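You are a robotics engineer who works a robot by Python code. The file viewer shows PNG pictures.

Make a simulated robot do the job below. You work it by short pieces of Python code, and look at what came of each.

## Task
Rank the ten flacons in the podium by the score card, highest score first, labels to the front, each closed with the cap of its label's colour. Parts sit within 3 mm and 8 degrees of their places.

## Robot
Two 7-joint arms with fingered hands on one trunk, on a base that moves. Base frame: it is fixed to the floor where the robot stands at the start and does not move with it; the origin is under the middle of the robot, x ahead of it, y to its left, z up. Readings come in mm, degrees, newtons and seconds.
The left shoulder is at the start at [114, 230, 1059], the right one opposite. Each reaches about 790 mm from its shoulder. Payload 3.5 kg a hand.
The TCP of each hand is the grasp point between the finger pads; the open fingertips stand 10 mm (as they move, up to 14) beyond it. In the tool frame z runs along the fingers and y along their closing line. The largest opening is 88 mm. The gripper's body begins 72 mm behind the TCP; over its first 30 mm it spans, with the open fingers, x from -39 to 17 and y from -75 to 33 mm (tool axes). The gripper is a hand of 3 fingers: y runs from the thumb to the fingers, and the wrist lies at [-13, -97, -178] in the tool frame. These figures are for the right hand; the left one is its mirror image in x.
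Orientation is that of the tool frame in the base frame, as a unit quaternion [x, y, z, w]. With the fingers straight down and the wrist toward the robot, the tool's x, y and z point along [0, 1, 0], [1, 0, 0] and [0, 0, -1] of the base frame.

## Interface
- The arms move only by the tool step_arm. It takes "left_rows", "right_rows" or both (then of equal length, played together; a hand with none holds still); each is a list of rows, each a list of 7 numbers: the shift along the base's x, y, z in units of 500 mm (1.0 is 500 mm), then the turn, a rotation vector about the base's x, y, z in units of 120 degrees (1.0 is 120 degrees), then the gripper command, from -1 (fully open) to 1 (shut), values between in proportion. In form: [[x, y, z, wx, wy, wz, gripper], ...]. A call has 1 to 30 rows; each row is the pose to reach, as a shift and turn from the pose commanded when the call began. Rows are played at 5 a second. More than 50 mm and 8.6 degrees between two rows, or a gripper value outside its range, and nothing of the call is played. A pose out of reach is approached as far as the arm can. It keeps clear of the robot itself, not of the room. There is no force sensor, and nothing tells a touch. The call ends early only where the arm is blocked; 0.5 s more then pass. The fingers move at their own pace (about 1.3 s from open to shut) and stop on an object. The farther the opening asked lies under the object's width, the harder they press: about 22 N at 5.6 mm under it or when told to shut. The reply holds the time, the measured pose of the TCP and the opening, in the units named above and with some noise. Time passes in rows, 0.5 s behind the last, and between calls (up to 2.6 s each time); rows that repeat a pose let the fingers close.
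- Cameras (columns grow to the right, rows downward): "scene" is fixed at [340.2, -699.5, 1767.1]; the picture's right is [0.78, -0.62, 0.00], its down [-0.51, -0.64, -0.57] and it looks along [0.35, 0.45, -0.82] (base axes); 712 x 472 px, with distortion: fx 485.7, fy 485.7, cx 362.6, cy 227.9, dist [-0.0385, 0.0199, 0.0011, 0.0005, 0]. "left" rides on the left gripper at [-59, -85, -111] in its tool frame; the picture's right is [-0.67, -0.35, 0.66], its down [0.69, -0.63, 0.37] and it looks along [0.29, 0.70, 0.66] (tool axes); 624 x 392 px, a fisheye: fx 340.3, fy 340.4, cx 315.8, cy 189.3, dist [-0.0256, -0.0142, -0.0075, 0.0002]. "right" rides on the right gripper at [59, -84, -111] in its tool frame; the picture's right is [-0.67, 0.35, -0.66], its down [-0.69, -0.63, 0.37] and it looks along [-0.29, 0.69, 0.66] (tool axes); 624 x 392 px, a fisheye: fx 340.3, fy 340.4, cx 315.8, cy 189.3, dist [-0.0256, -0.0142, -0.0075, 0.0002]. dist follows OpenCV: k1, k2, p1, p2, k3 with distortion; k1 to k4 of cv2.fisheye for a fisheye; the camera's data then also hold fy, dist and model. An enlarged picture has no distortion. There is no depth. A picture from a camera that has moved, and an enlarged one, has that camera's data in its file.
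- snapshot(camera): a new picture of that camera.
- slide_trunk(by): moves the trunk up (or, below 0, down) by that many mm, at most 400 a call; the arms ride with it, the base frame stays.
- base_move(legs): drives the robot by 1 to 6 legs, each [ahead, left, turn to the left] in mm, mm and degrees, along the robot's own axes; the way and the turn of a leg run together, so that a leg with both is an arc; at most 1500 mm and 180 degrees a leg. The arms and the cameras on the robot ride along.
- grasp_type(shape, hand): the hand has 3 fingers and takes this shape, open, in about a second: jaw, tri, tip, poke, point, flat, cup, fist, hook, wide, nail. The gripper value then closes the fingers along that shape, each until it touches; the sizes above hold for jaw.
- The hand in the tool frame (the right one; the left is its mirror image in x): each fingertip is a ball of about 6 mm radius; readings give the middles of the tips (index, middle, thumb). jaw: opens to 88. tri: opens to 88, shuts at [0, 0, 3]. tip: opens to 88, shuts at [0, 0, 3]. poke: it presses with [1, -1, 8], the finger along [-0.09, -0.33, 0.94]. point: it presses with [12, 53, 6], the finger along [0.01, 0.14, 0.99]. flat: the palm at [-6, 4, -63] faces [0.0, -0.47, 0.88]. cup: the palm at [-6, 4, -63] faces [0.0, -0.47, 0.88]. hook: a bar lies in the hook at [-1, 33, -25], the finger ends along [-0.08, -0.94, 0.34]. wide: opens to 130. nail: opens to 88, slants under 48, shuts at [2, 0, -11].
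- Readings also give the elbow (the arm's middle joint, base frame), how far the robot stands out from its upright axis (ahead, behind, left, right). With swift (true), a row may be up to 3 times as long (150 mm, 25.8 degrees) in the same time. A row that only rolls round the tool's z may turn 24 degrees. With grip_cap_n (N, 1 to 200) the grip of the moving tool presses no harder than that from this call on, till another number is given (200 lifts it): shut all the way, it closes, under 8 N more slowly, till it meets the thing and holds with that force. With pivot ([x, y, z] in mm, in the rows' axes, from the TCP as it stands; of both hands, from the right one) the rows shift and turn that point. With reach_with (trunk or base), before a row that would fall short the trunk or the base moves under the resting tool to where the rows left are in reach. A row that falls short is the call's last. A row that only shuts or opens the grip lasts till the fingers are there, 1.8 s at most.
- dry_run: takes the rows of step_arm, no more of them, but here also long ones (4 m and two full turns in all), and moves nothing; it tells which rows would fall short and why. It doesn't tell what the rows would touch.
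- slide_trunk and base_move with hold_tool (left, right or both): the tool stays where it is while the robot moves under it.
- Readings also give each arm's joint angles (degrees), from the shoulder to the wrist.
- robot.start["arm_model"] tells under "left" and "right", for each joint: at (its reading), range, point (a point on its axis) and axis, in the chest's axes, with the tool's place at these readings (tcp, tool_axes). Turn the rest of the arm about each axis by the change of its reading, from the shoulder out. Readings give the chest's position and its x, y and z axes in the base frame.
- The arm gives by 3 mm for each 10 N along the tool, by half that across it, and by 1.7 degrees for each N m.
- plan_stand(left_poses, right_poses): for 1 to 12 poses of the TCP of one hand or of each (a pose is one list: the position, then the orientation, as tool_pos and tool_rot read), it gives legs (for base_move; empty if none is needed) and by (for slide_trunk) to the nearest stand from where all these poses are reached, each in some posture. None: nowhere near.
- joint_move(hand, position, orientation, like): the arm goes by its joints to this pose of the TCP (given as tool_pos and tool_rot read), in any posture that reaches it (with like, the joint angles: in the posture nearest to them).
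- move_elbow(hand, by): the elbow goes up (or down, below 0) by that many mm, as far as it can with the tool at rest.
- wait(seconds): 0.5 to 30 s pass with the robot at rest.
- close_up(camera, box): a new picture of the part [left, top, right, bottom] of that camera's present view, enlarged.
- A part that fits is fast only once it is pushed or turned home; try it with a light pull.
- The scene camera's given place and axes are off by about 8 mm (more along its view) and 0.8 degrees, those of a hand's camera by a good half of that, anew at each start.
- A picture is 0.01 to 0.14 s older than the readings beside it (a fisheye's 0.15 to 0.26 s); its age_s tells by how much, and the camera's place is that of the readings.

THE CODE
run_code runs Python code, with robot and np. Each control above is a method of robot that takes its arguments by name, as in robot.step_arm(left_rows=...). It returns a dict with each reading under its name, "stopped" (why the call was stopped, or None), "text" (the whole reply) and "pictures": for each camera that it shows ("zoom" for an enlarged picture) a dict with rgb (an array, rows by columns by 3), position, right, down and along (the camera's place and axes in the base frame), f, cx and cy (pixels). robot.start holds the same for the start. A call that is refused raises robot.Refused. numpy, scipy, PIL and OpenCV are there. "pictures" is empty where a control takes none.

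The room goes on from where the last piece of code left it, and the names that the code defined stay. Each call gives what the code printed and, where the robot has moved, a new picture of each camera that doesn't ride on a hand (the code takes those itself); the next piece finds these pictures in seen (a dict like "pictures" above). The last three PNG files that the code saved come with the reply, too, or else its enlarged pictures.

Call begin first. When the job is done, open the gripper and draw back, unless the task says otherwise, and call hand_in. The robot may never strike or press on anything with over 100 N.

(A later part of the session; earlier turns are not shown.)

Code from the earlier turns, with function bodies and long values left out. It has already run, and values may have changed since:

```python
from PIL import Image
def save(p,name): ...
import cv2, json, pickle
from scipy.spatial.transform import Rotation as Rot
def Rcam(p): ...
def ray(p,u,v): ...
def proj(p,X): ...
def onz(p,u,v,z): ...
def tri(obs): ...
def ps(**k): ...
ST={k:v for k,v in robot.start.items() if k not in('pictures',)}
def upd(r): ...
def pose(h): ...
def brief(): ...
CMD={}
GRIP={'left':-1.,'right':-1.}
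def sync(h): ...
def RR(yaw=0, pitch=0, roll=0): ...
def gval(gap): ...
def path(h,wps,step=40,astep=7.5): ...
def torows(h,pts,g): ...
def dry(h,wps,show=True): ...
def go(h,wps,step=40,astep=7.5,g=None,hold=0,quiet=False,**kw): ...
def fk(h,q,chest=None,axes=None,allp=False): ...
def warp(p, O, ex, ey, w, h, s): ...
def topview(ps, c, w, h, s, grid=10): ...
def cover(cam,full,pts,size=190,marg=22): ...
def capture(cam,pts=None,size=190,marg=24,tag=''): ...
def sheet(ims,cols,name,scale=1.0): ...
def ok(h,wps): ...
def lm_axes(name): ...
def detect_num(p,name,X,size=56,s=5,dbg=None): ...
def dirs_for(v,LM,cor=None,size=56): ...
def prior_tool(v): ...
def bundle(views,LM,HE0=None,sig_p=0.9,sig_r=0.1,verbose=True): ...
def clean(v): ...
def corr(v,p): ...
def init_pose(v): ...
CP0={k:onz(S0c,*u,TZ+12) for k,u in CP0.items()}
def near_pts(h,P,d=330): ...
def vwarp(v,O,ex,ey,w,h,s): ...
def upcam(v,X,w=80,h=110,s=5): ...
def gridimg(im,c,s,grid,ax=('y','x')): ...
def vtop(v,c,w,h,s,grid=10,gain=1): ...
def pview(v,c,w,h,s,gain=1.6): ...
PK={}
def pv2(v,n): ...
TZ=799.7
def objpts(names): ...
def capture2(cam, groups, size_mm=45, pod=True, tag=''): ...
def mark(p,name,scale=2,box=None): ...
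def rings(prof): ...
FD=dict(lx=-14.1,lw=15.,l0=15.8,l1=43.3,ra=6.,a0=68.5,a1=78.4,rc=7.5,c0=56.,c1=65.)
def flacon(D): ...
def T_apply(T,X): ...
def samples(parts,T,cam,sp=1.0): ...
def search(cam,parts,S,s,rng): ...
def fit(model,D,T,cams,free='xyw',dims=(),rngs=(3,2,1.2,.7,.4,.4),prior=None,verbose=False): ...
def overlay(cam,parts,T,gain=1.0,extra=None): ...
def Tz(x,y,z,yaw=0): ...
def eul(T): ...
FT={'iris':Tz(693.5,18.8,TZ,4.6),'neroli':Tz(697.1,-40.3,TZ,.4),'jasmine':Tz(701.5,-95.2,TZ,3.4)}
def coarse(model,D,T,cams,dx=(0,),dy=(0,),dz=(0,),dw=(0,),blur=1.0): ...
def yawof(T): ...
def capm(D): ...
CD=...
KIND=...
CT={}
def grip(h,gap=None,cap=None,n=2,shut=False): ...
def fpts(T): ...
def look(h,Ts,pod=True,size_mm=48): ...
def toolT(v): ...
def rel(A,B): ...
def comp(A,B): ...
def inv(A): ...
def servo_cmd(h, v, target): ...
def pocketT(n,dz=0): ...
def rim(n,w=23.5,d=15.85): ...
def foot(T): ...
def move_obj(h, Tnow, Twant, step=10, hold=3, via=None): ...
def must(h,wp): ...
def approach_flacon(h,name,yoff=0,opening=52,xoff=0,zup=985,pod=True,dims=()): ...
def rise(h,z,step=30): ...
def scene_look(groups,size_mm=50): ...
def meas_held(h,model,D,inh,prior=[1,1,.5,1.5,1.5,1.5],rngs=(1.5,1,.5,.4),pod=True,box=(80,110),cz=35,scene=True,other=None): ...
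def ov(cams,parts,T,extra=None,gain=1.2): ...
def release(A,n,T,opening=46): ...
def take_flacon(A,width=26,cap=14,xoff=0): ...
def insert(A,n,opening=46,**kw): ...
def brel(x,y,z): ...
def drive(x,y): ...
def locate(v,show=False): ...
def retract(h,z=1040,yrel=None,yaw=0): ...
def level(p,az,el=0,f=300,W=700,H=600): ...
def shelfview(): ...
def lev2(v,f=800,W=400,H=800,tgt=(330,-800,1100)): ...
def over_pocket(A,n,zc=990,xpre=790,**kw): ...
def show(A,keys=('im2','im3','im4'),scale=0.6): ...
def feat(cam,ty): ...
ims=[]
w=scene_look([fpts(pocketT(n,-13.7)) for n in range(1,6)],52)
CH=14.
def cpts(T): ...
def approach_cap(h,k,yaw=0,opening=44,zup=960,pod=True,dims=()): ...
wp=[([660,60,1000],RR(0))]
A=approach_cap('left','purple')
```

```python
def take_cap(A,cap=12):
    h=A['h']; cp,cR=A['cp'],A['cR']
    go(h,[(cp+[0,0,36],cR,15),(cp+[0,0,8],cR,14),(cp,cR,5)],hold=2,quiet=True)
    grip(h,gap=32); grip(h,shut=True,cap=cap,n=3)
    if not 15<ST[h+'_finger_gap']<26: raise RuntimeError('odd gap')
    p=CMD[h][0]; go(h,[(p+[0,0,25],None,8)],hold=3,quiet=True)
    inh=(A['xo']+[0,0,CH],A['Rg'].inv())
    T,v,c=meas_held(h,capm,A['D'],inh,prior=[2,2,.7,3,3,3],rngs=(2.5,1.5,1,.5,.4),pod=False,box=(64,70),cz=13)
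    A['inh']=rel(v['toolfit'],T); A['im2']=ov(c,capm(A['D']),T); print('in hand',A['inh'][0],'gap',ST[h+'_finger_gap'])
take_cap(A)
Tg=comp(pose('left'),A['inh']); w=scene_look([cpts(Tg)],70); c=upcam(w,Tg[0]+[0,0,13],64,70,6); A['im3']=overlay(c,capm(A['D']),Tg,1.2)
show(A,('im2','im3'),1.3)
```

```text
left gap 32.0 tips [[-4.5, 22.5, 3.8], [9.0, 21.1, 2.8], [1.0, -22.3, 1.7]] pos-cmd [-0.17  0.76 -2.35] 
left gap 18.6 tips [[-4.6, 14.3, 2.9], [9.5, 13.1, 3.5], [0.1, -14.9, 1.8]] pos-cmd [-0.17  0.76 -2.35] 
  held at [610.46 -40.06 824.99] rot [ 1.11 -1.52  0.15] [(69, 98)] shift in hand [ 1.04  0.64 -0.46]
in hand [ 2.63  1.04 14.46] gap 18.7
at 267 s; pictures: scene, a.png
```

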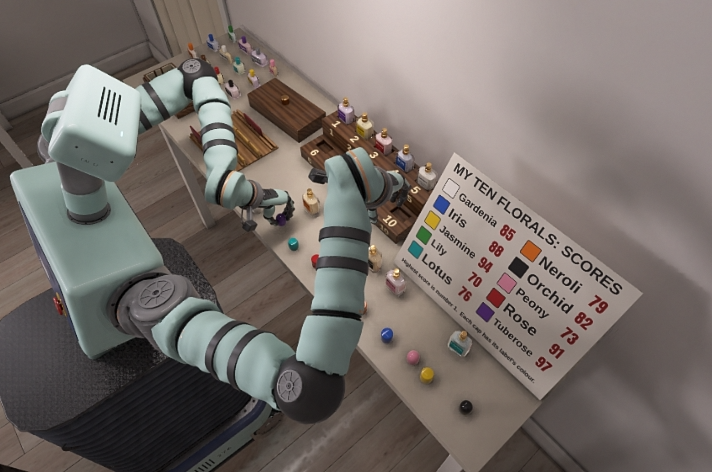

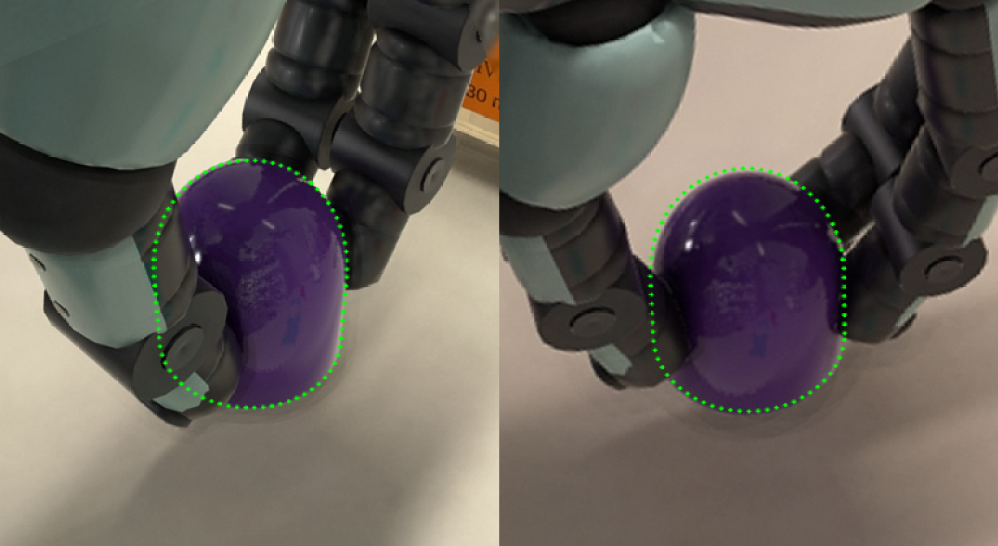

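```python
SLOT=dict(tuberose=1,jasmine=2,rose=3,iris=4,gardenia=5,orchid=6,neroli=7,lotus=8,peony=9,lily=10)
CAPOF=dict(tuberose='purple',jasmine='yellow',rose='red',iris='blue',gardenia='white',orchid='black',neroli='orange',lotus='teal',peony='pink',lily='green')
FT['tuberose']=Tz(PK[1][0]+.14,PK[1][1]+.6,PK[1][2]-13.7,1.2); FT['jasmine']=Tz(PK[2][0]-.38,PK[2][1]-.7,PK[2][2]-13.7,2.5)
FT['rose']=Tz(PK[3][0]-.58,PK[3][1]+.28,PK[3][2]-13.7,1.9); FT['iris']=Tz(PK[4][0]+.95,PK[4][1]+.1,PK[4][2]-13.7,2.6); FT['gardenia']=Tz(PK[5][0]+.2,PK[5][1]-.5,PK[5][2]-13.7,3)
def upright(T,dR=None):
    # same spin, axis vertical
    z=T[1].apply([0,0,1.]); ax=np.cross(z,[0,0,1.]); return Rot.from_rotvec(ax)*T[1]
def tilt(T): z=T[1].apply([0,0,1.]); return np.degrees(z[:2])
rise('left',1030)
wp=[([790,-190,1010],RR(45,10))]; must('right',wp); go('right',wp)
F=FT['tuberose']; Rg=RR(2); hov=F[0]+[0,0,86]-Rg.apply(A['inh'][0])
wp=[([780,hov[1],1030],Rg,35),([hov[0],hov[1],1020],Rg,30),(hov,Rg,15)]; must('left',wp+[(hov-[0,0,40],Rg)]); go('left',wp,hold=3)
T,v,c=meas_held('left',capm,A['D'],A['inh'],prior=[2,2,2,3,3,3],rngs=(2,1.5,1,.5,.4),box=(70,110),cz=-5,other='right'); print('cap-flacon',T[0]-F[0],tilt(T))
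A['inh']=rel(v['toolfit'],T)
F2,_,info,sd=fit(flacon,FD,F,c,free='xy',rngs=(1,.5,.4)); print(F2[0]-F[0],info)
A['im3']=np.hstack([overlay(dict(x,rgb=overlay(x,flacon(FD),F2)),capm(A['D']),T,1.2) for x in c]); show(A,('im3',),1)
```

```text
right at [ 791.  -192.5 1007.8] err [ 1.  -2.5 -2.2] rot err [-0.14  0.11 -0.1 ] gap 44.7 j [92.5, 76.1, -52.7, 97.4, 118.0, -68.7, 18.6]
left at [909.6  91.6 976.5] err [-0.25  0.27 -0.2 ] rot err [-0.16 -0.   -0.06] gap 16.8 j [105.2, 36.3, -55.5, 60.1, 86.9, -97.9, 75.6]
  held at [910.1   94.16 961.62] rot [-0.68  2.76  2.08] [(65, 99), (68, 95), (61, 96)] shift in hand [-1.5  -0.09 -0.65]
cap-flacon [-0.7   0.17 85.38] [2.75 0.73]
[0.1  0.09 0.  ] [(141, 177), (93, 153), (113, 170)]
at 275 s; pictures: scene, a.png
```

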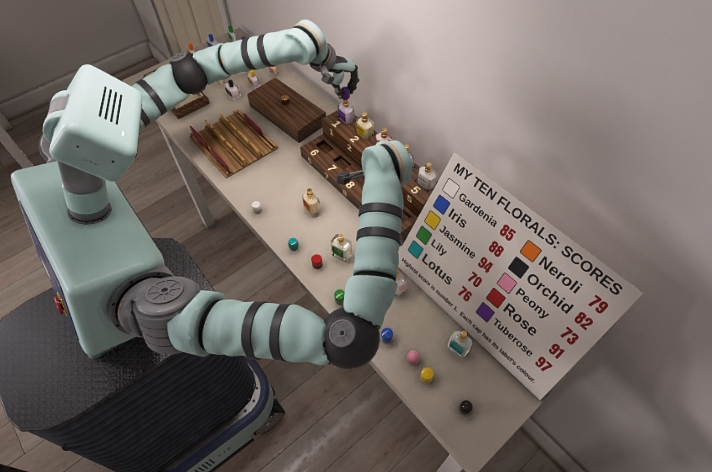

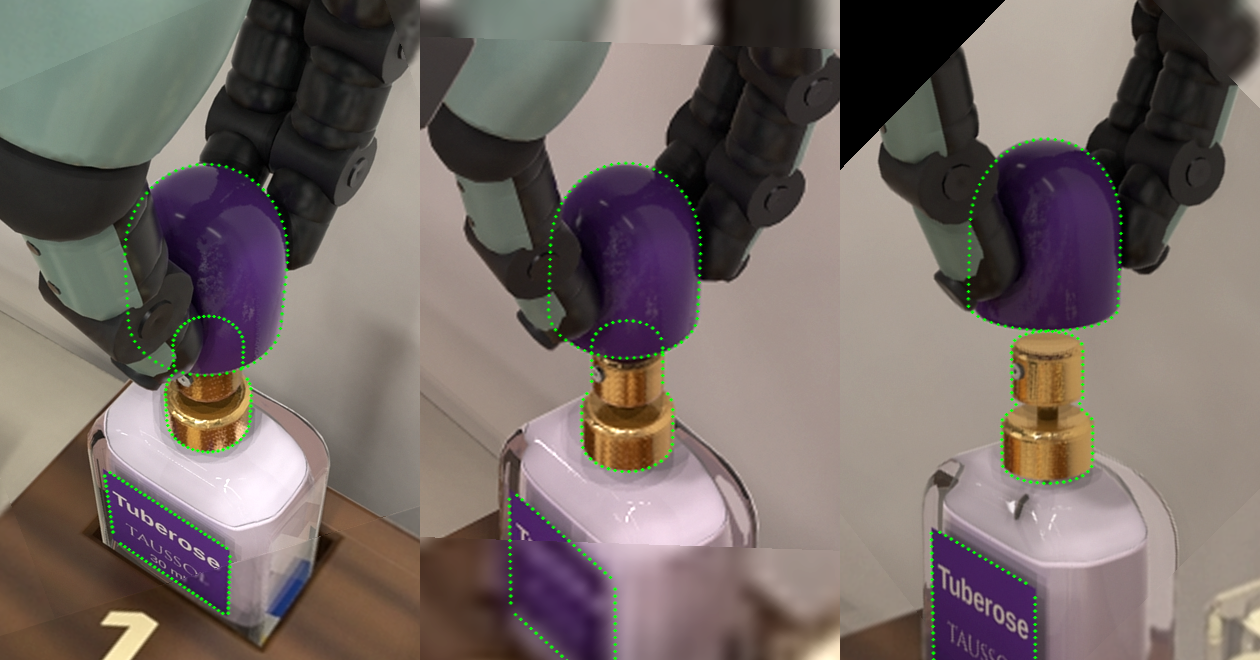

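```python
def cap_to(A,T,F,z,gain=1.0,step=4,lev=True,**kw):
    h=A['h']; e=np.r_[(T[0]-F[0])[:2],0]
    move_obj(h,T,(F[0]+[0,0,z]+(1-gain)*e,upright(T) if lev else T[1]),step=step)
    T,v,c=meas_held(h,capm,A['D'],A['inh'],prior=[1.5,1.5,1.5,2,2,2],rngs=(1.5,1,.5,.4),box=(64,84),cz=4,**kw)
    print('want %.1f'%z,'cap-flacon',T[0]-F[0],'tilt',tilt(T),'tool-cmd',v['toolfit'][0]-CMD[h][0],'gap',ST[h+'_finger_gap'])
    A['inh']=rel(v['toolfit'],T); A['Tn']=T; A['c']=c; A['vn']=v
    return T,ov(c,capm(A['D']),T)
F=F2
T,i1=cap_to(A,T,F,82,other='right')
T,i2=cap_to(A,T,F,69,other='right')
sheet([i1,i2],1,'a.png',0.8)
```

```text
held at [911.03  94.04 957.61] rot [ 2.42 -1.75  2.07] [(69, 99), (76, 94), (63, 97)] shift in hand [0.43 0.56 0.06]
want 82.0 cap-flacon [ 0.13 -0.04 81.37] tilt [-1.7  -2.45] tool-cmd [ 0.51 -0.38 -0.62] gap 16.8
  held at [910.78  94.71 944.62] rot [-0.47  0.03  2.1 ] [(68, 99), (73, 95), (64, 97)] shift in hand [ 0.14 -0.05 -0.17]
want 69.0 cap-flacon [-0.11  0.62 68.38] tilt [0.02 0.47] tool-cmd [ 0.24  0.21 -1.08] gap 16.8
at 278 s; pictures: scene, a.png
```

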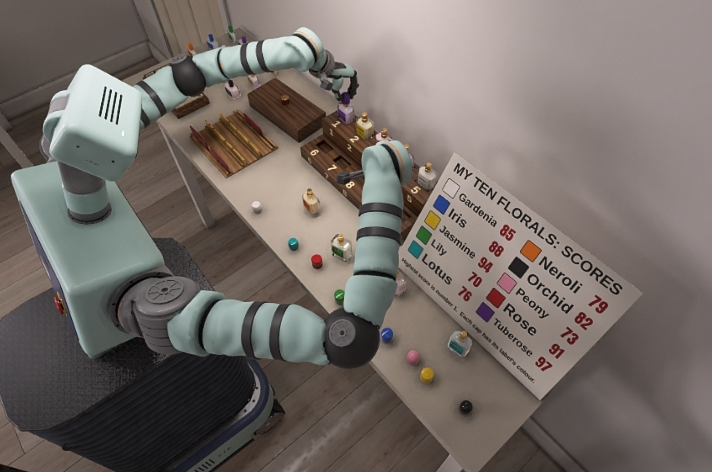

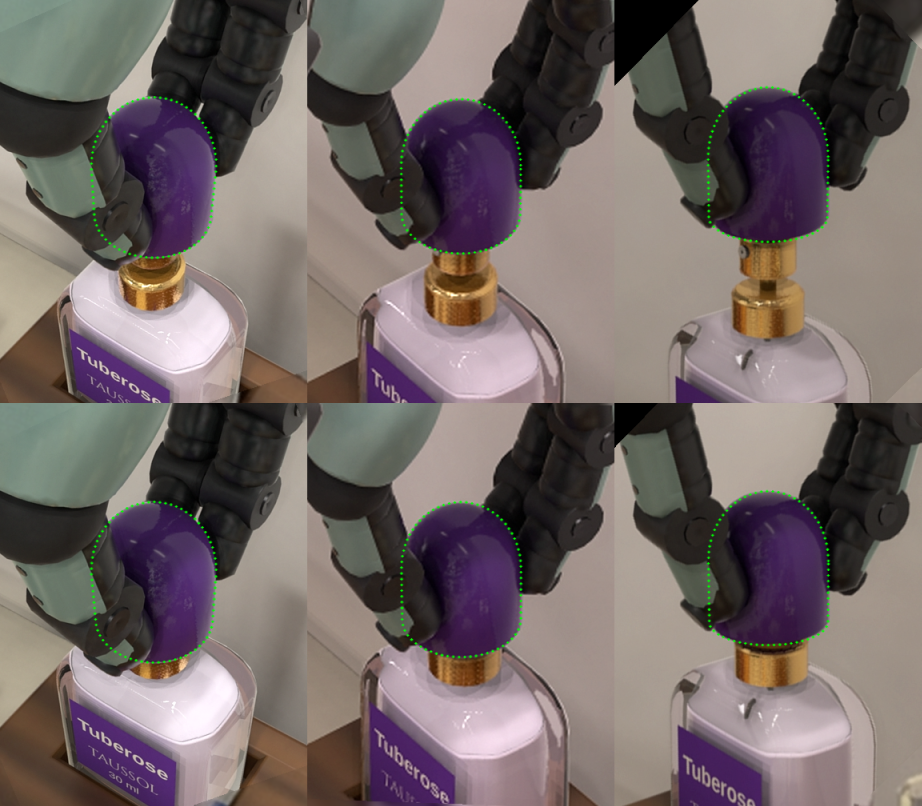

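```python
T,i1=cap_to(A,T,F,62,gain=0.7,lev=False,step=3,other='right')
if T[0][2]-F[0][2]<63.5:
    T,i2=cap_to(A,T,F,57,gain=0.5,lev=False,step=2.5,other='right')
    T,i3=cap_to(A,T,F,54,gain=0.5,lev=False,step=2,other='right')
    sheet([i2,i3],1,'a.png',0.8)
else: sheet([i1],1,'a.png',1)
```

```text
held at [911.52  94.47 938.39] rot [0.05 0.28 2.09] [(74, 99), (78, 95), (67, 97)] shift in hand [0.2  0.32 0.44]
want 62.0 cap-flacon [ 0.63  0.38 62.15] tilt [ 0.28 -0.05] tool-cmd [ 0.71  0.08 -1.37] gap 18.3
  held at [910.28  94.19 934.22] rot [0.21 0.98 2.07] [(59, 99), (68, 95), (67, 97)] shift in hand [-0.42 -0.11  0.19]
want 57.0 cap-flacon [-0.61  0.1  57.98] tilt [ 0.98 -0.19] tool-cmd [ 0.19  0.11 -0.58] gap 18.2
  held at [910.81  94.84 933.75] rot [1.24 1.04 2.11] [(69, 99), (73, 95), (68, 97)] shift in hand [0.32 0.42 0.79]
want 54.0 cap-flacon [-0.08  0.75 57.51] tilt [ 1.06 -1.22] tool-cmd [0.12 0.48 2.15] gap 17.7
at 281 s; pictures: scene, a.png
```

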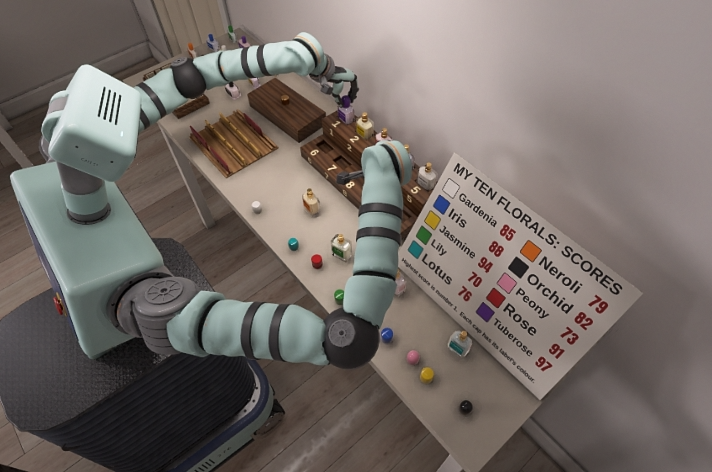

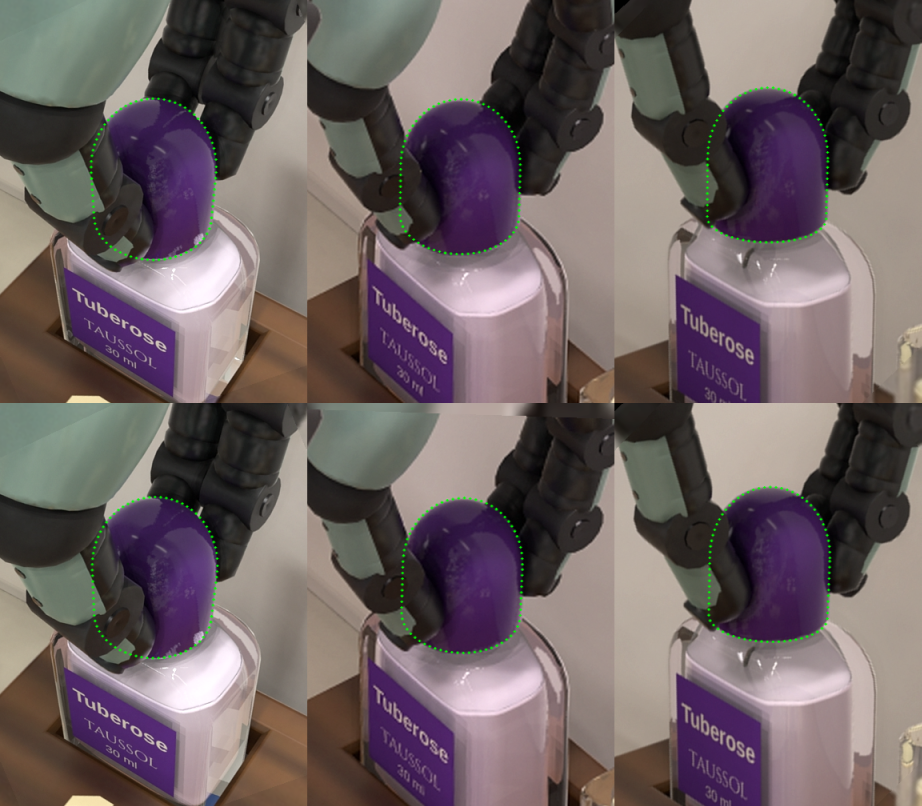

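```python
def meas_cap_on(name,hands,z0=57.,scene=True,F=None):
    F=FT[name] if F is None else F; D=CD[KIND[CAPOF[name]]]; pts=T_apply(F,np.array([[0,0,25.],[0,0,86]]))
    vs=[look(h,[pts],size_mm=46) for h in hands]+([scene_look([pts],46)] if scene else [])
    cams=[upcam(w,F[0]+[0,0,52],60,96,7) for w in vs]
    T,_,info,sd=fit(capm,D,(F[0]+[0,0,z0],Rot.identity()),cams,free='xyzuv',rngs=(2,1.5,1,.5,.4),prior=[2,2,4,.7,.7,1])
    lab=lambda D:[flacon(D)[0]]
    F2,_,info2,sd=fit(lab,FD,F,cams,free='xyzw',rngs=(1.5,1,.5,.4),prior=[2,2,2,1,1,2])
    print(name,'cap-F',T[0]-F[0],'tilt',tilt(T),info,'| label',F2[0]-F[0],'yaw %.1f'%yawof(F2),info2)
    return T,F2,np.hstack([overlay(dict(x,rgb=overlay(x,lab(FD),F2)),capm(D),T,1.2) for x in cams])
p=CMD['left'][0]; go('left',[(p+[0,0,2.5],None,3)],hold=1,quiet=True)
grip('left',gap=44,n=3); p=CMD['left'][0]; go('left',[(p+[0,0,20],None,10),(p+[0,0,50],None,15)],hold=3,quiet=True)
FT['tuberose']=F
Tc,F2,im=meas_cap_on('tuberose',['left','right']); Image.fromarray(im).save('a.png')
```

```text
left gap 43.4 tips [[-5.4, 27.2, 3.2], [8.8, 28.1, 2.9], [0.1, -28.9, 1.8]] pos-cmd [-0.82  0.1  -0.71] 
tuberose cap-F [ 0.1   0.35 57.93] tilt [-0.9  -1.36] [(76, 95), (80, 97), (71, 94)] | label [-0.37 -0.39  0.15] yaw 1.1 [(63, 88), (89, 89), (83, 84)]
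at 285 s; pictures: scene, a.png
```

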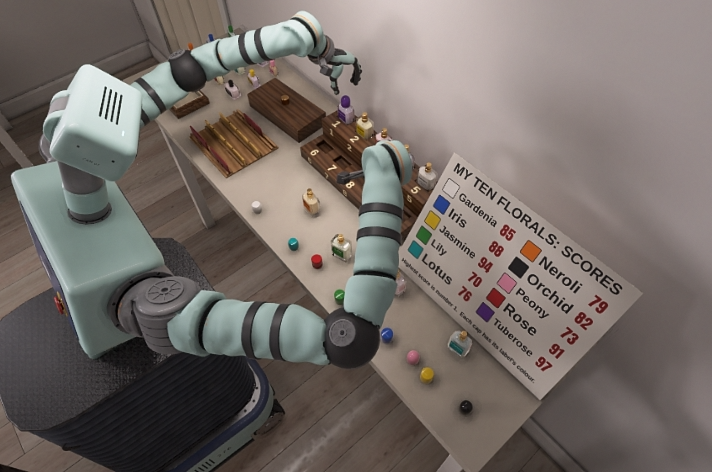

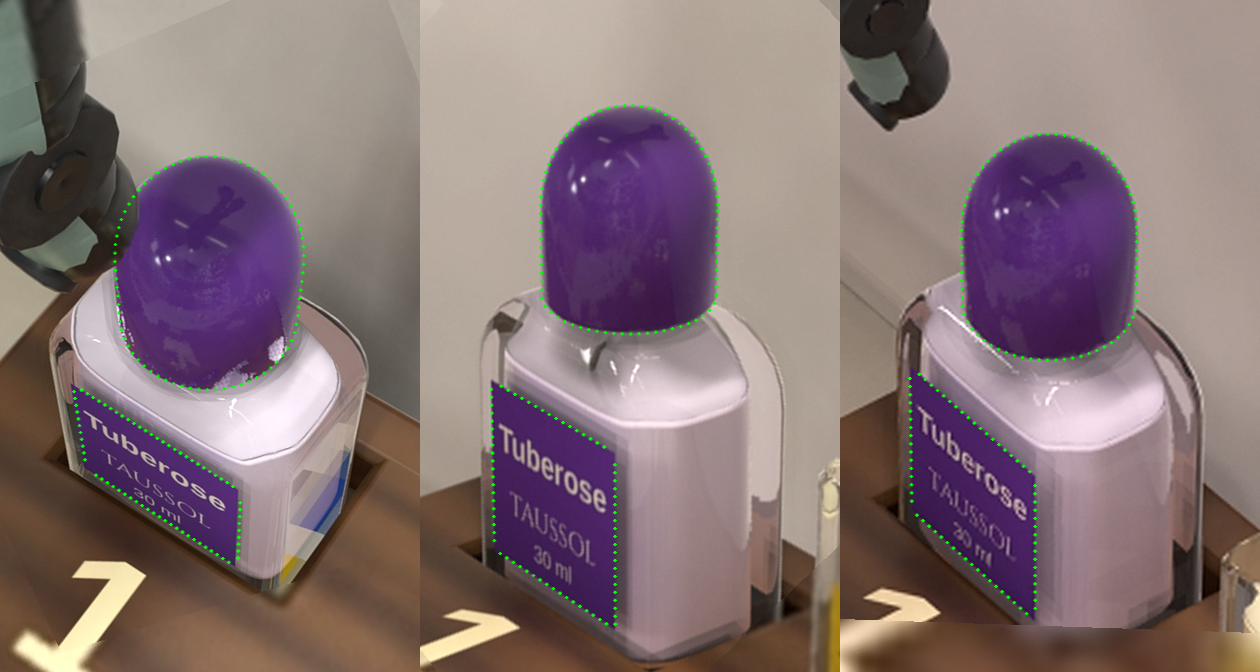

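```python
rise('left',1010)
r=upd(robot.grasp_type(shape='poke',hand='left')); print(ST['left_fingertips'],ST['left_finger_gap'],ST['left_shape'])
GRIP['left']=-1.
top=Tc[0]+[0,0,28.4]; Rg=RR(2); tip=np.array([-1,-1,8.5])
go('left',[(top+[0,0,12]-Rg.apply(tip),Rg,12)],hold=3); print(ST['left_fingertips'],ST['left_finger_gap'])
vl=look('left',[cpts(Tc)],size_mm=60); vr=look('right',[cpts(Tc)],size_mm=70); w=scene_look([cpts(Tc)],70)
tp=T_apply(vl['toolfit'],tip); print('tip-top',tp-top)
ims=[]
for x in (vl,vr,w):
    c=upcam(x,top,70,90,5); im=overlay(c,capm(CD['dome']),Tc,1.2); uv=proj(c,tp)[0]; cv2.circle(im,(int(uv[0]),int(uv[1])),3,(255,0,0),-1); ims.append(im)
sheet(ims,3,'a.png')
```

```text
[[-1.0, 3.6, 4.1], [7.7, -2.9, -36.6], [-9.5, 1.7, -31.2]] 0.0 poke
left at [912.7  95.4 981.8] err [ 0.74 -0.08 -1.27] rot err [-0.08 -0.24  0.11] gap 0.0 j [105.3, 36.1, -54.3, 59.2, 86.4, -98.5, 74.6]
[[-1.6, 0.3, 2.4], [8.1, -3.2, -38.9], [-5.9, -3.1, -34.0]] 0.0
tip-top [ 0.9   0.28 10.54]
at 289 s; pictures: scene, a.png
```

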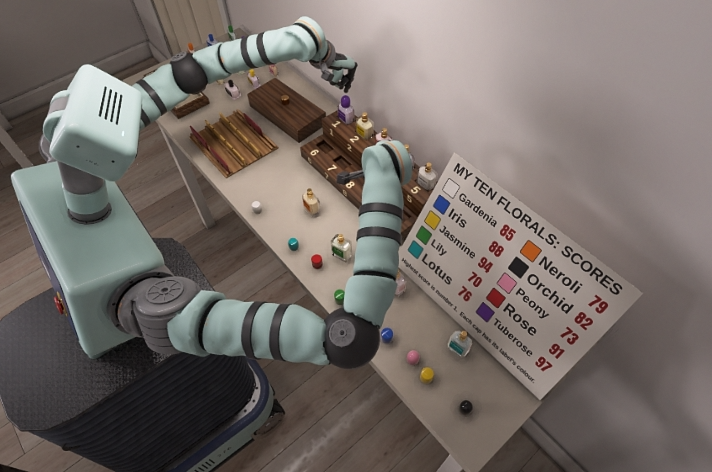

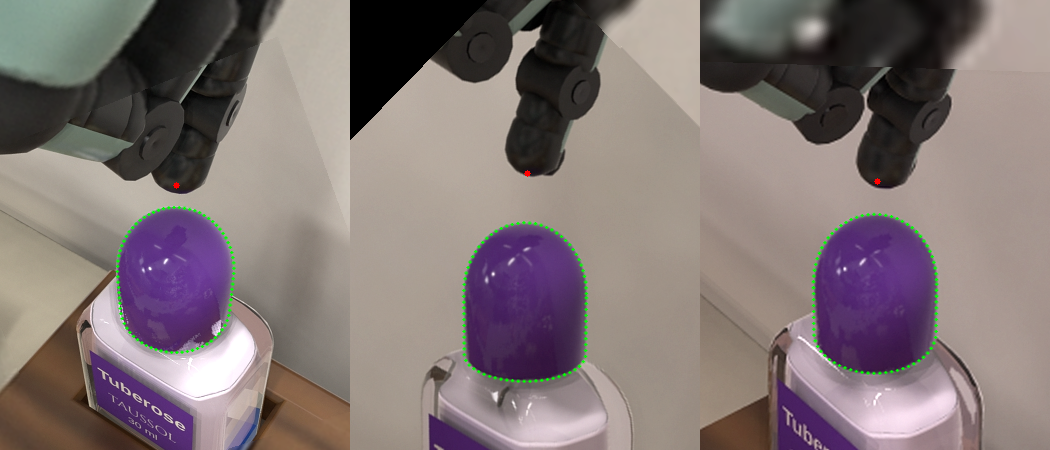

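```python
p0=CMD['left'][0]+[-2.1,0.3,0]; e0=vl['toolfit'][0]-CMD['left'][0]
go('left',[(p0+[0,0,-7],None,5)],hold=1,quiet=True)
ims=[]
for ot in (3,6,8):
    go('left',[(p0+[0,0,-10.5-ot],None,2)],hold=3,quiet=True)
    vl=look('left',[cpts(Tc)],size_mm=50); vr=look('right',[cpts(Tc)],size_mm=50); w=scene_look([cpts(Tc)],50)
    cams=[upcam(x,F[0]+[0,0,72],50,60,7) for x in (vl,vr,w)]
    T,_,info,sd=fit(capm,CD['dome'],Tc,cams,free='xyzuv',rngs=(2,1.5,1,.5,.4),prior=[2,2,4,.7,.7,1])
    print(ot,'cap',T[0]-F[0],tilt(T),info,'deflection',vl['toolfit'][0]-CMD['left'][0]-e0,ST['left_fingertips'][0]); ims.append(overlay(cams[1],capm(CD['dome']),T,1.2))
go('left',[(p0+[0,0,-8],None,4),(p0+[0,0,25],None,15)],hold=2,quiet=True)
sheet(ims,3,'b.png')
Tc2,F2,im=meas_cap_on('tuberose',['left','right']); Image.fromarray(im).save('a.png')
```

```text
3 cap [-0.14  0.45 57.95] [-0.72 -0.87] [(60, 97), (90, 97), (59, 95)] deflection [0.4  0.35 2.47] [-1.9, 1.6, 2.1]
6 cap [-0.55  2.39 56.9 ] [-1.17 -1.45] [(33, 97), (24, 97), (15, 95)] deflection [0.37 1.   4.4 ] [-2.4, -2.8, 1.8]
8 cap [-1.71 -0.94 59.01] [-1.48 -1.95] [(21, 97), (17, 97), (14, 94)] deflection [-0.4   0.19  3.77] [-3.1, -4.2, 0.3]
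tuberose cap-F [ 1.75  0.41 57.84] tilt [-0.63 -1.16] [(83, 94), (85, 97), (75, 95)] | label [0.99 1.21 0.26] yaw 5.1 [(47, 87), (71, 92), (54, 87)]
at 296 s; pictures: scene, b.png, a.png
```

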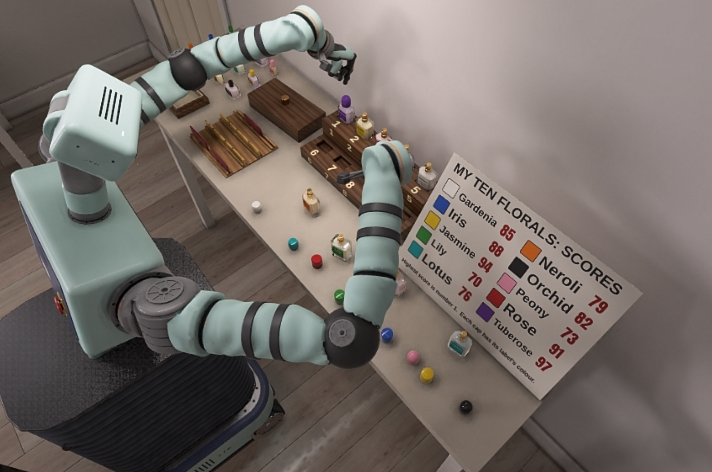

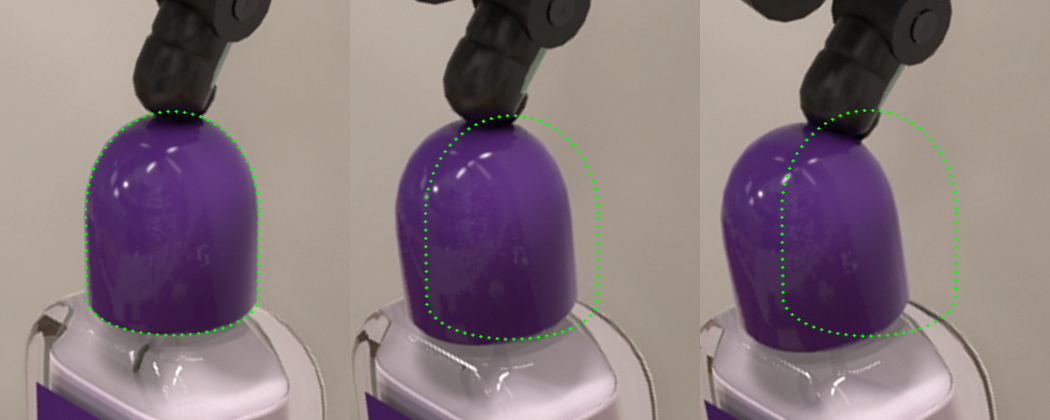

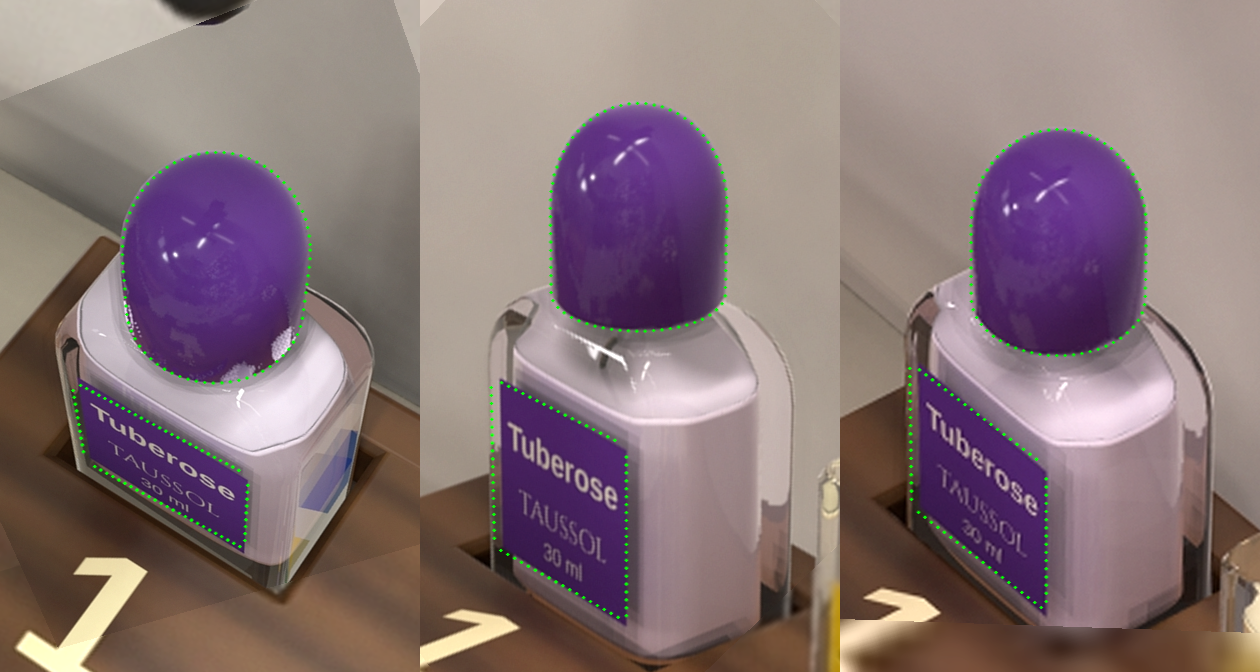

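```python
r=upd(robot.grasp_type(shape='jaw',hand='left')); GRIP['left']=gval(44)
Rg=RR(2); xo=np.array([2.,0,0]); g0=Tc2[0]+[0,0,CH]-Rg.apply(xo)
go('left',[(g0+[0,0,42],Rg,12)],hold=4)
vl=look('left',[cpts(Tc2)]); cp,cR=servo_cmd('left',vl,(g0,Rg))
go('left',[(cp+[0,0,8],cR,12),(cp,cR,4)],hold=2,quiet=True)
grip('left',gap=32); grip('left',shut=True,cap=12,n=3)
Fq=Tz(Tc2[0][0],Tc2[0][1],F[0][2],1.5)
a=meas_cap_on('tuberose',['right'],F=Fq,z0=57.9)
go('left',[(cp+[0,0,4],cR,1.5)],hold=3,quiet=True)
b=meas_cap_on('tuberose',['right'],F=(Fq[0]+[0,0,3.5],Fq[1]),z0=57.9)
Image.fromarray(np.hstack([a[2][:,:420],b[2]])).save('a.png')
```

```text
left at [913.   90.6 990. ] err [ 0.29 -1.9  -0.08] rot err [-0.08 -0.24  0.11] gap 41.3 j [106.3, 35.1, -53.6, 57.5, 86.5, -99.4, 74.1]
left gap 31.0 tips [[-5.2, 20.9, 2.7], [9.3, 22.2, 4.1], [0.1, -22.6, 3.3]] pos-cmd [ 1.24  0.22 -2.01] 
left gap 16.7 tips [[-4.4, 14.3, 2.8], [8.6, 13.7, 2.9], [-0.3, -15.6, 2.0]] pos-cmd [ 1.14 -0.08 -2.01] 
tuberose cap-F [ 0.33 -0.   58.05] tilt [ 0.61 -0.46] [(54, 97), (70, 95)] | label [-0.74 -1.54  0.83] yaw 2.0 [(90, 90), (84, 86)]
tuberose cap-F [-0.42  1.27 58.35] tilt [ 0.21 -0.29] [(71, 97), (74, 95)] | label [-0.71 -0.3   0.39] yaw 2.4 [(81, 89), (83, 86)]
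at 304 s; pictures: scene, a.png
```

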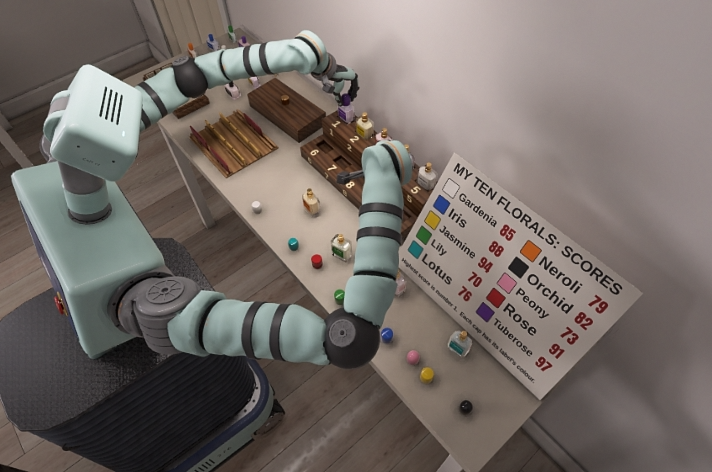

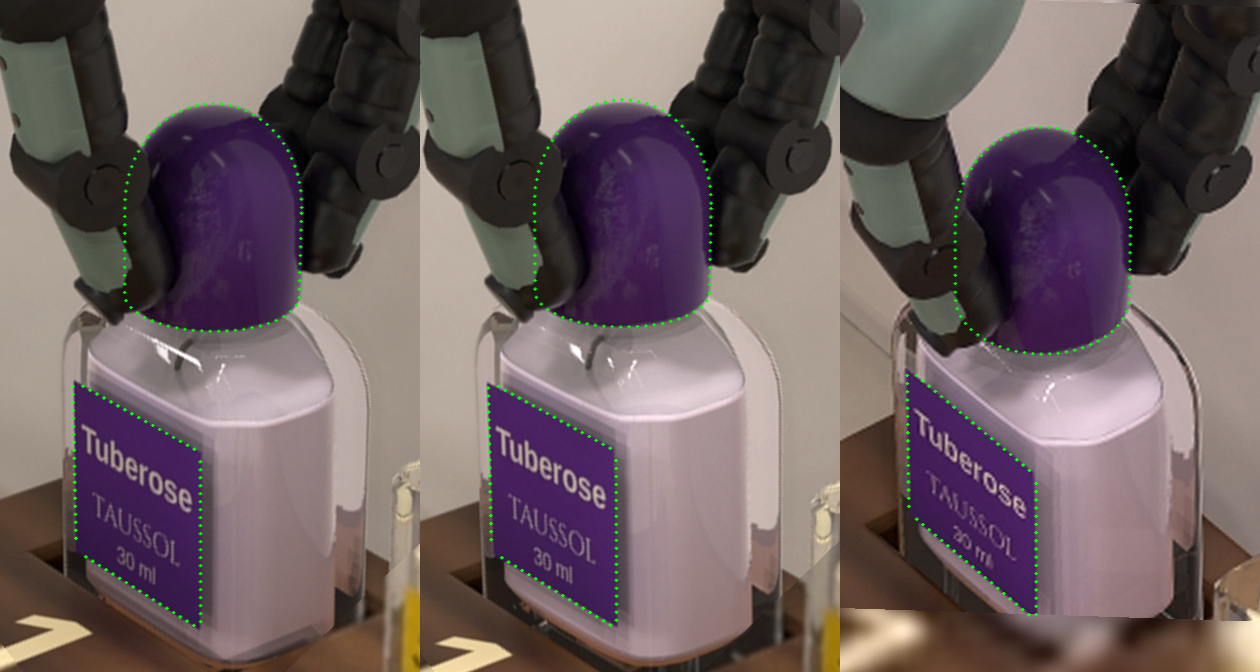

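```python
cp2=cp+[-1.4,-1.2,0]
go('left',[(cp2+[0,0,4],cR,1.5),(cp2+[0,0,-0.3],cR,1.5)],hold=2,quiet=True)
Fq=Tz(PK[1][0],PK[1][1],F[0][2],2)
a=meas_cap_on('tuberose',['right'],F=Fq,z0=57.9); v0=look('left',[]); e0=v0['toolfit'][0]-CMD['left'][0]
grip('left',shut=True,cap=22,n=2)
go('left',[(cp2+[0,0,-7],cR,1.5)],hold=3,quiet=True)
b=meas_cap_on('tuberose',['right'],F=Fq,z0=57.9); v1=look('left',[]); print('deflection',v1['toolfit'][0]-CMD['left'][0]-e0)
go('left',[(cp2+[0,0,-1.5],cR,2)],hold=1,quiet=True)
grip('left',gap=44,n=3); p=CMD['left'][0]; go('left',[(p+[0,0,20],None,10),(p+[0,0,50],None,15)],hold=3,quiet=True)
c=meas_cap_on('tuberose',['left','right'],F=Fq,z0=57.9)
Image.fromarray(np.hstack([b[2][:,:420],c[2][:,420:]])).save('a.png')
```

```text
tuberose cap-F [-0.06  0.79 58.33] tilt [-0.16 -0.92] [(72, 97), (61, 95)] | label [ 0.72  1.18 -0.45] yaw 2.5 [(90, 90), (65, 85)]
left gap 15.3 tips [[-6.0, 13.4, 2.2], [10.7, 13.2, 3.3], [-0.5, -14.2, 1.8]] pos-cmd [-0.16  1.32 -1.71] 
tuberose cap-F [ 0.18  0.69 58.01] tilt [ 0.61 -1.17] [(69, 97), (61, 95)] | label [ 0.08  0.14 -0.03] yaw 0.1 [(89, 89), (84, 85)]
deflection [ 0.02 -1.01  5.66]
left gap 42.4 tips [[-5.7, 28.7, 3.8], [9.1, 28.1, 3.0], [-0.3, -29.1, 2.7]] pos-cmd [ 0.54  0.52 -0.91] 
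tuberose cap-F [ 0.52  0.91 57.95] tilt [-0.67 -1.55] [(77, 95), (89, 97), (77, 94)] | label [-0.02 -0.03  0.22] yaw 0.5 [(70, 87), (89, 89), (84, 85)]
at 312 s; pictures: scene, a.png
```

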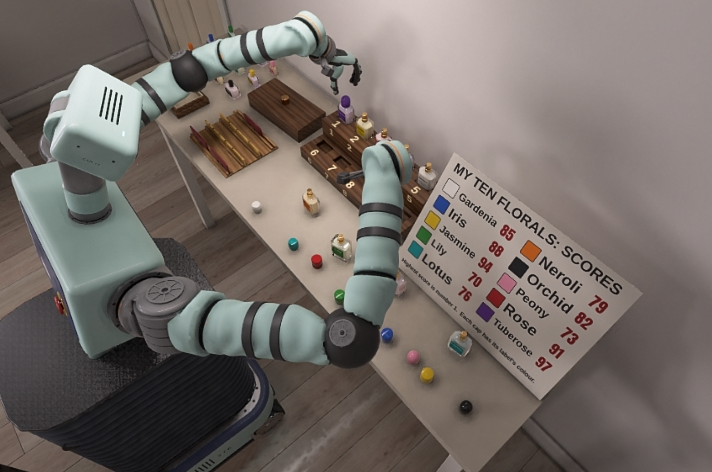

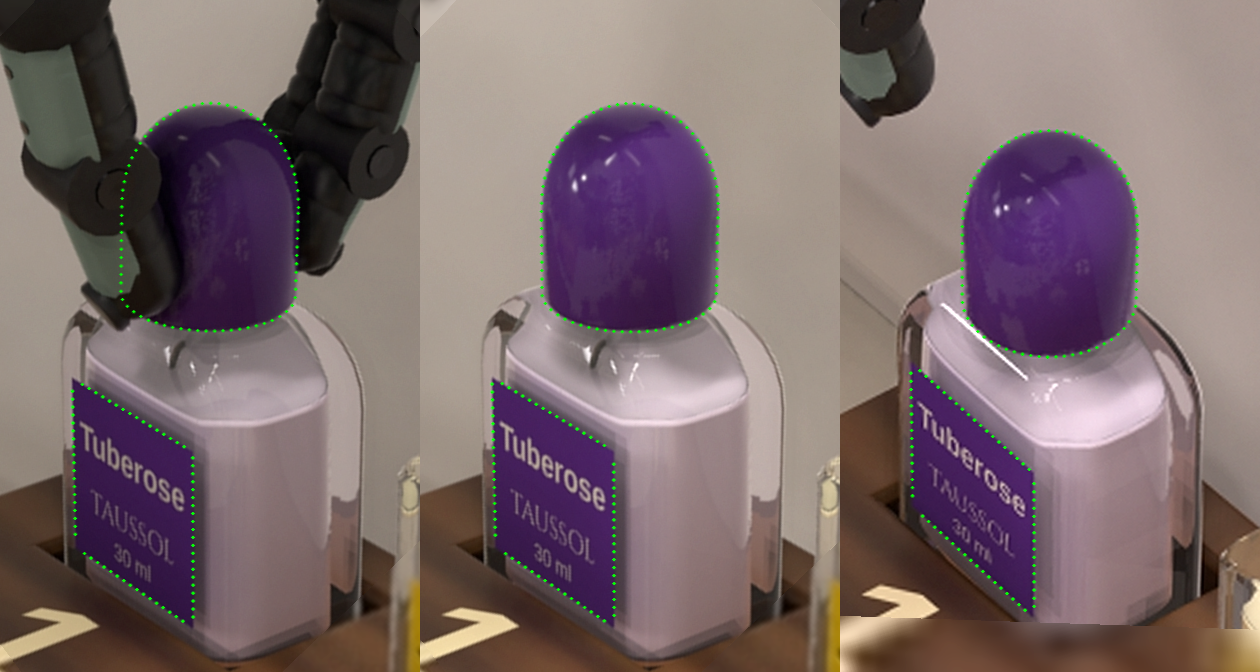

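```python
FT['tuberose']=Tz(PK[1][0],PK[1][1],PK[1][2]-13.7,0.5)
def observer(h,n,dx=-122,dy=280,z=1010,yaw=45,pitch=14):
    sg=1 if h=='left' else -1
    wp=[([PK[n][0]+dx,PK[n][1]+sg*dy,z],RR(-sg*yaw,pitch))]; must(h,wp); go(h,wp,hold=1,quiet=True)
def cap_hover(A,name,other,yaw=2,zc=1030,xpre=780,scene=True):
    h=A['h']; F=FT[name]; Rg=RR(yaw); hov=F[0]+[0,0,87]-Rg.apply(A['inh'][0]); kw=dict(other=other,scene=scene)
    wp=[([xpre,hov[1],zc],Rg,35),([hov[0],hov[1],zc-10],Rg,30),(hov,Rg,15)]; must(h,wp+[(hov-[0,0,38],Rg)]); go(h,wp,hold=3)
    T,v,c=meas_held(h,capm,A['D'],A['inh'],prior=[2,2,2,2,2,2],rngs=(2,1.5,1,.5,.4),box=(70,110),cz=-5,**kw); print('cap-flacon',T[0]-F[0],tilt(T))
    A['inh']=rel(v['toolfit'],T)
    F2,_,info,sd=fit(lambda D:flacon(D)[1:],FD,F,c,free='xy',rngs=(1.5,1,.5,.4),prior=[1,1,1,1,1,1]); print('neck shift',F2[0]-F[0],info); FT[name]=F=F2
    A['im3']=np.hstack([overlay(dict(x,rgb=overlay(x,flacon(FD),F2)),capm(A['D']),T,1.2) for x in c]); A['Tn']=T; A['kw']=kw; A['fl']=name
def part_level(T,g): return Rot.from_rotvec((upright(T)*T[1].inv()).as_rotvec()*g)*T[1]
def cap_to(A,T,F,z,gain=1.0,step=4,lev=0.7,**kw):
    h=A['h']; e=np.r_[(T[0]-F[0])[:2],0]
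    move_obj(h,T,(F[0]+[0,0,z]+(1-gain)*e,part_level(T,lev)),step=step)
    import io,contextlib
    with contextlib.redirect_stdout(io.StringIO()):
        T,v,c=meas_held(h,capm,A['D'],A['inh'],prior=[1.5,1.5,1.5,1.2,1.2,1.2],rngs=(1.5,1,.5,.4),box=(64,84),cz=4,**kw)
    print('want %.1f'%z,'cap-flacon',T[0]-F[0],'tilt',tilt(T),'tool-cmd',v['toolfit'][0]-CMD[h][0],'gap',ST[h+'_finger_gap'])
    A['inh']=rel(v['toolfit'],T); A['Tn']=T; A['c']=c; A['vn']=v; A['im4']=ov(c,capm(A['D']),T)
    return T
def cap_down(A):
    F=FT[A['fl']]; kw=A['kw']; T=A['Tn']
    for it in range(3):
        T=cap_to(A,T,F,82.5,**kw)
        if np.linalg.norm((T[0]-F[0])[:2])<0.9 and np.linalg.norm(tilt(T))<2.2: break
    else: print('NOT ALIGNED'); return False
    T=cap_to(A,T,F,69.5,gain=0.6,lev=0.5,**kw)
    if T[0][2]-F[0][2]>72: print('STUCK HIGH'); return False
    T=cap_to(A,T,F,62,gain=0.7,lev=0.3,step=3,**kw)
    if T[0][2]-F[0][2]>64: print('STUCK ON COLLAR'); return False
    T=cap_to(A,T,F,57.6,gain=0.5,lev=0,step=2.5,**kw)
    return T[0][2]-F[0][2]<59.5
def cap_press(A,opening=44,ot=5.5):
    h=A['h']; name=A['fl']; F=FT[name]; n=SLOT[name]; oth=[A['kw']['other']] if A['kw']['other'] else []; sc=A['kw']['scene']
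    cp,cR=CMD[h]; cp=cp.copy(); e0=A['vn']['toolfit'][0]-cp
    grip(h,shut=True,cap=20,n=2)
    go(h,[(cp+[0,0,-ot],cR,1.5)],hold=3,quiet=True)
    v1=look(h,[]); print('deflection',v1['toolfit'][0]-CMD[h][0]-e0)
    a=meas_cap_on(name,oth or [h],z0=57.9,scene=sc)
    go(h,[(cp+[0,0,4.5],cR,2)],hold=3,quiet=True)
    Fu=(F[0]+[0,0,3.5],F[1]); b=meas_cap_on(name,oth or [h],F=Fu,z0=57.9,scene=sc); up_cap=b[0][0][2]-F[0][2]-57.9; up_fl=b[1][0][2]-F[0][2]
    print('PULL: cap rose %.1f, flacon rose %.1f'%(up_cap,up_fl)); A['im5']=b[2]
    e=(b[0][0]+b[1][0])/2-PK[n]; d=np.r_[-e[:2]*0.7,0]
    go(h,[(cp+d+[0,0,4.5],cR,2),(cp+d+[0,0,4.5-up_cap-2.0],cR,1.5)],hold=2,quiet=True)
    go(h,[(cp+d+[0,0,4.5-up_cap-.5],cR,1.5)],hold=1,quiet=True)
    grip(h,gap=opening,n=3); p=CMD[h][0]; go(h,[(p+[0,0,20],None,10),(p+[0,0,52],None,15)],hold=3,quiet=True)
    Fq=Tz(PK[n][0],PK[n][1],PK[n][2]-13.7,yawof(F)); c=meas_cap_on(name,[h]+oth,F=Fq,z0=57.9,scene=sc); A['im6']=c[2]; FT[name]=(np.r_[c[1][0][:2],Fq[0][2]],c[1][1])
retract('left',1080,yrel=200); retract('right',1030,yrel=-200)
drive(170,-130)
wp=[([680,-480,980],RR(0))]; must('right',wp); go('right',wp)
A=approach_cap('right','yellow',pod=False); print(ST['right_elbow']); show(A,('im',),1)
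```

```text
base [ 171.6 -129.2   -0.3] meas-cmd [array([-2.7, -1.6, -2.6]), array([-1.1, -4. , -0.1])]
right at [ 680.  -479.4  980.9] err [0.  0.6 0.9] rot err [-0.08  0.08  0.08] gap 44.9 j [96.6, 107.1, -66.8, 120.9, 107.2, -75.3, 64.5]
right at [ 630.6 -531.1  859.2] err [-2.01 -0.61  1.5 ] rot err [-0.24  0.08  0.08] gap 44.3 j [81.1, 117.5, -80.1, 129.4, 81.0, -44.5, 60.3]
yellow [ 632.   -530.36  799.7 ] [(69, 104)] vs survey [-0.6   2.13  0.  ] {}
[289.0, -652.6, 1142.0]
at 325 s; pictures: scene, a.png
```

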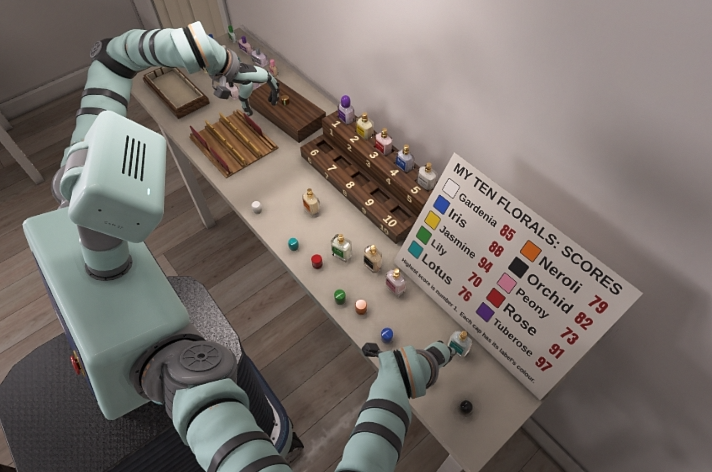

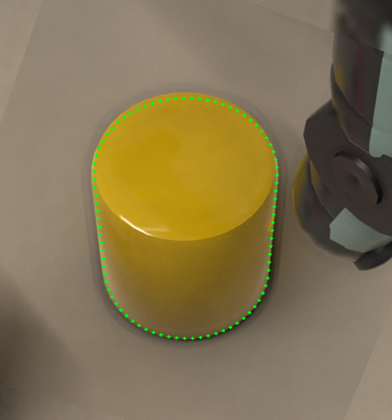

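```python
c=upcam(A['v'],A['T'][0]+[0,0,13],56,60,7)
T2,D2,info,sd=fit(capm,A['D'],A['T'],[c],free='xy',rngs=(1.5,1,.5,.4),dims=('h','r')); print(T2[0],D2,info)
CD['cyl'].update(h=26.6,r=12.35); A['cp']=A['cp']+np.r_[(T2[0]-A['T'][0])[:2],0]
take_cap(A)
rise('right',990)
wp=[([720,-420,1010],RR(0),35),(brel(550,-150,1030),RR(0),35)]; must('right',wp); go('right',wp)
drive(225,140)
observer('left',2)
cap_hover(A,'jasmine','left'); show(A,('im2','im3'),0.9)
```

```text
[ 632.31 -530.42  799.7 ] {'kind': 'cyl', 'r': np.float64(12.58613087265194), 'h': np.float64(26.250415316025038), 'ch': 0.6, 'piv': 13.0} [(106, 106)]
right gap 29.9 tips [[5.2, 19.1, 3.0], [-8.3, 20.0, 3.1], [0.2, -19.9, 1.1]] pos-cmd [-0.55 -1.06  1.47] 
right gap 21.5 tips [[5.0, 14.8, 2.5], [-10.0, 15.5, 3.1], [1.1, -15.2, 2.2]] pos-cmd [-0.55 -1.06  1.37] 
  held at [ 634.63 -530.52  825.15] rot [-0.19  0.11 -0.01] [(65, 110)] shift in hand [ 0.81 -0.34  2.14]
in hand [-2.33  0.83 11.87] gap 21.0
right at [ 720.3 -281.4 1031.2] err [-1.3 -2.2  1.2] rot err [ 0.16 -0.32 -0.16] gap 19.4 j [117.6, 70.9, -71.1, 112.4, 111.2, -101.4, 101.0]
base [223.8 143.1  -0.3] meas-cmd [array([ 2.1, -3. , -0.7]), array([-0.5, -5. ,  0.9])]
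right at [910.4  21.6 975. ] err [-1.66  0.6   0.01] rot err [-0.    0.16 -0.22] gap 18.3 j [108.6, 49.9, -70.0, 77.8, 96.1, -89.4, 78.4]
  held at [911.97  18.49 961.12] rot [0.91 0.57 1.93] [(52, 110), (79, 104), (64, 105)] shift in hand [ 0.26 -1.25 -1.36]
cap-flacon [-0.99 -0.21 85.  ] [ 0.58 -0.9 ]
neck shift [0.3  0.32 0.  ] [(41, 84), (48, 70), (57, 79)]
at 343 s; pictures: scene, a.png
```

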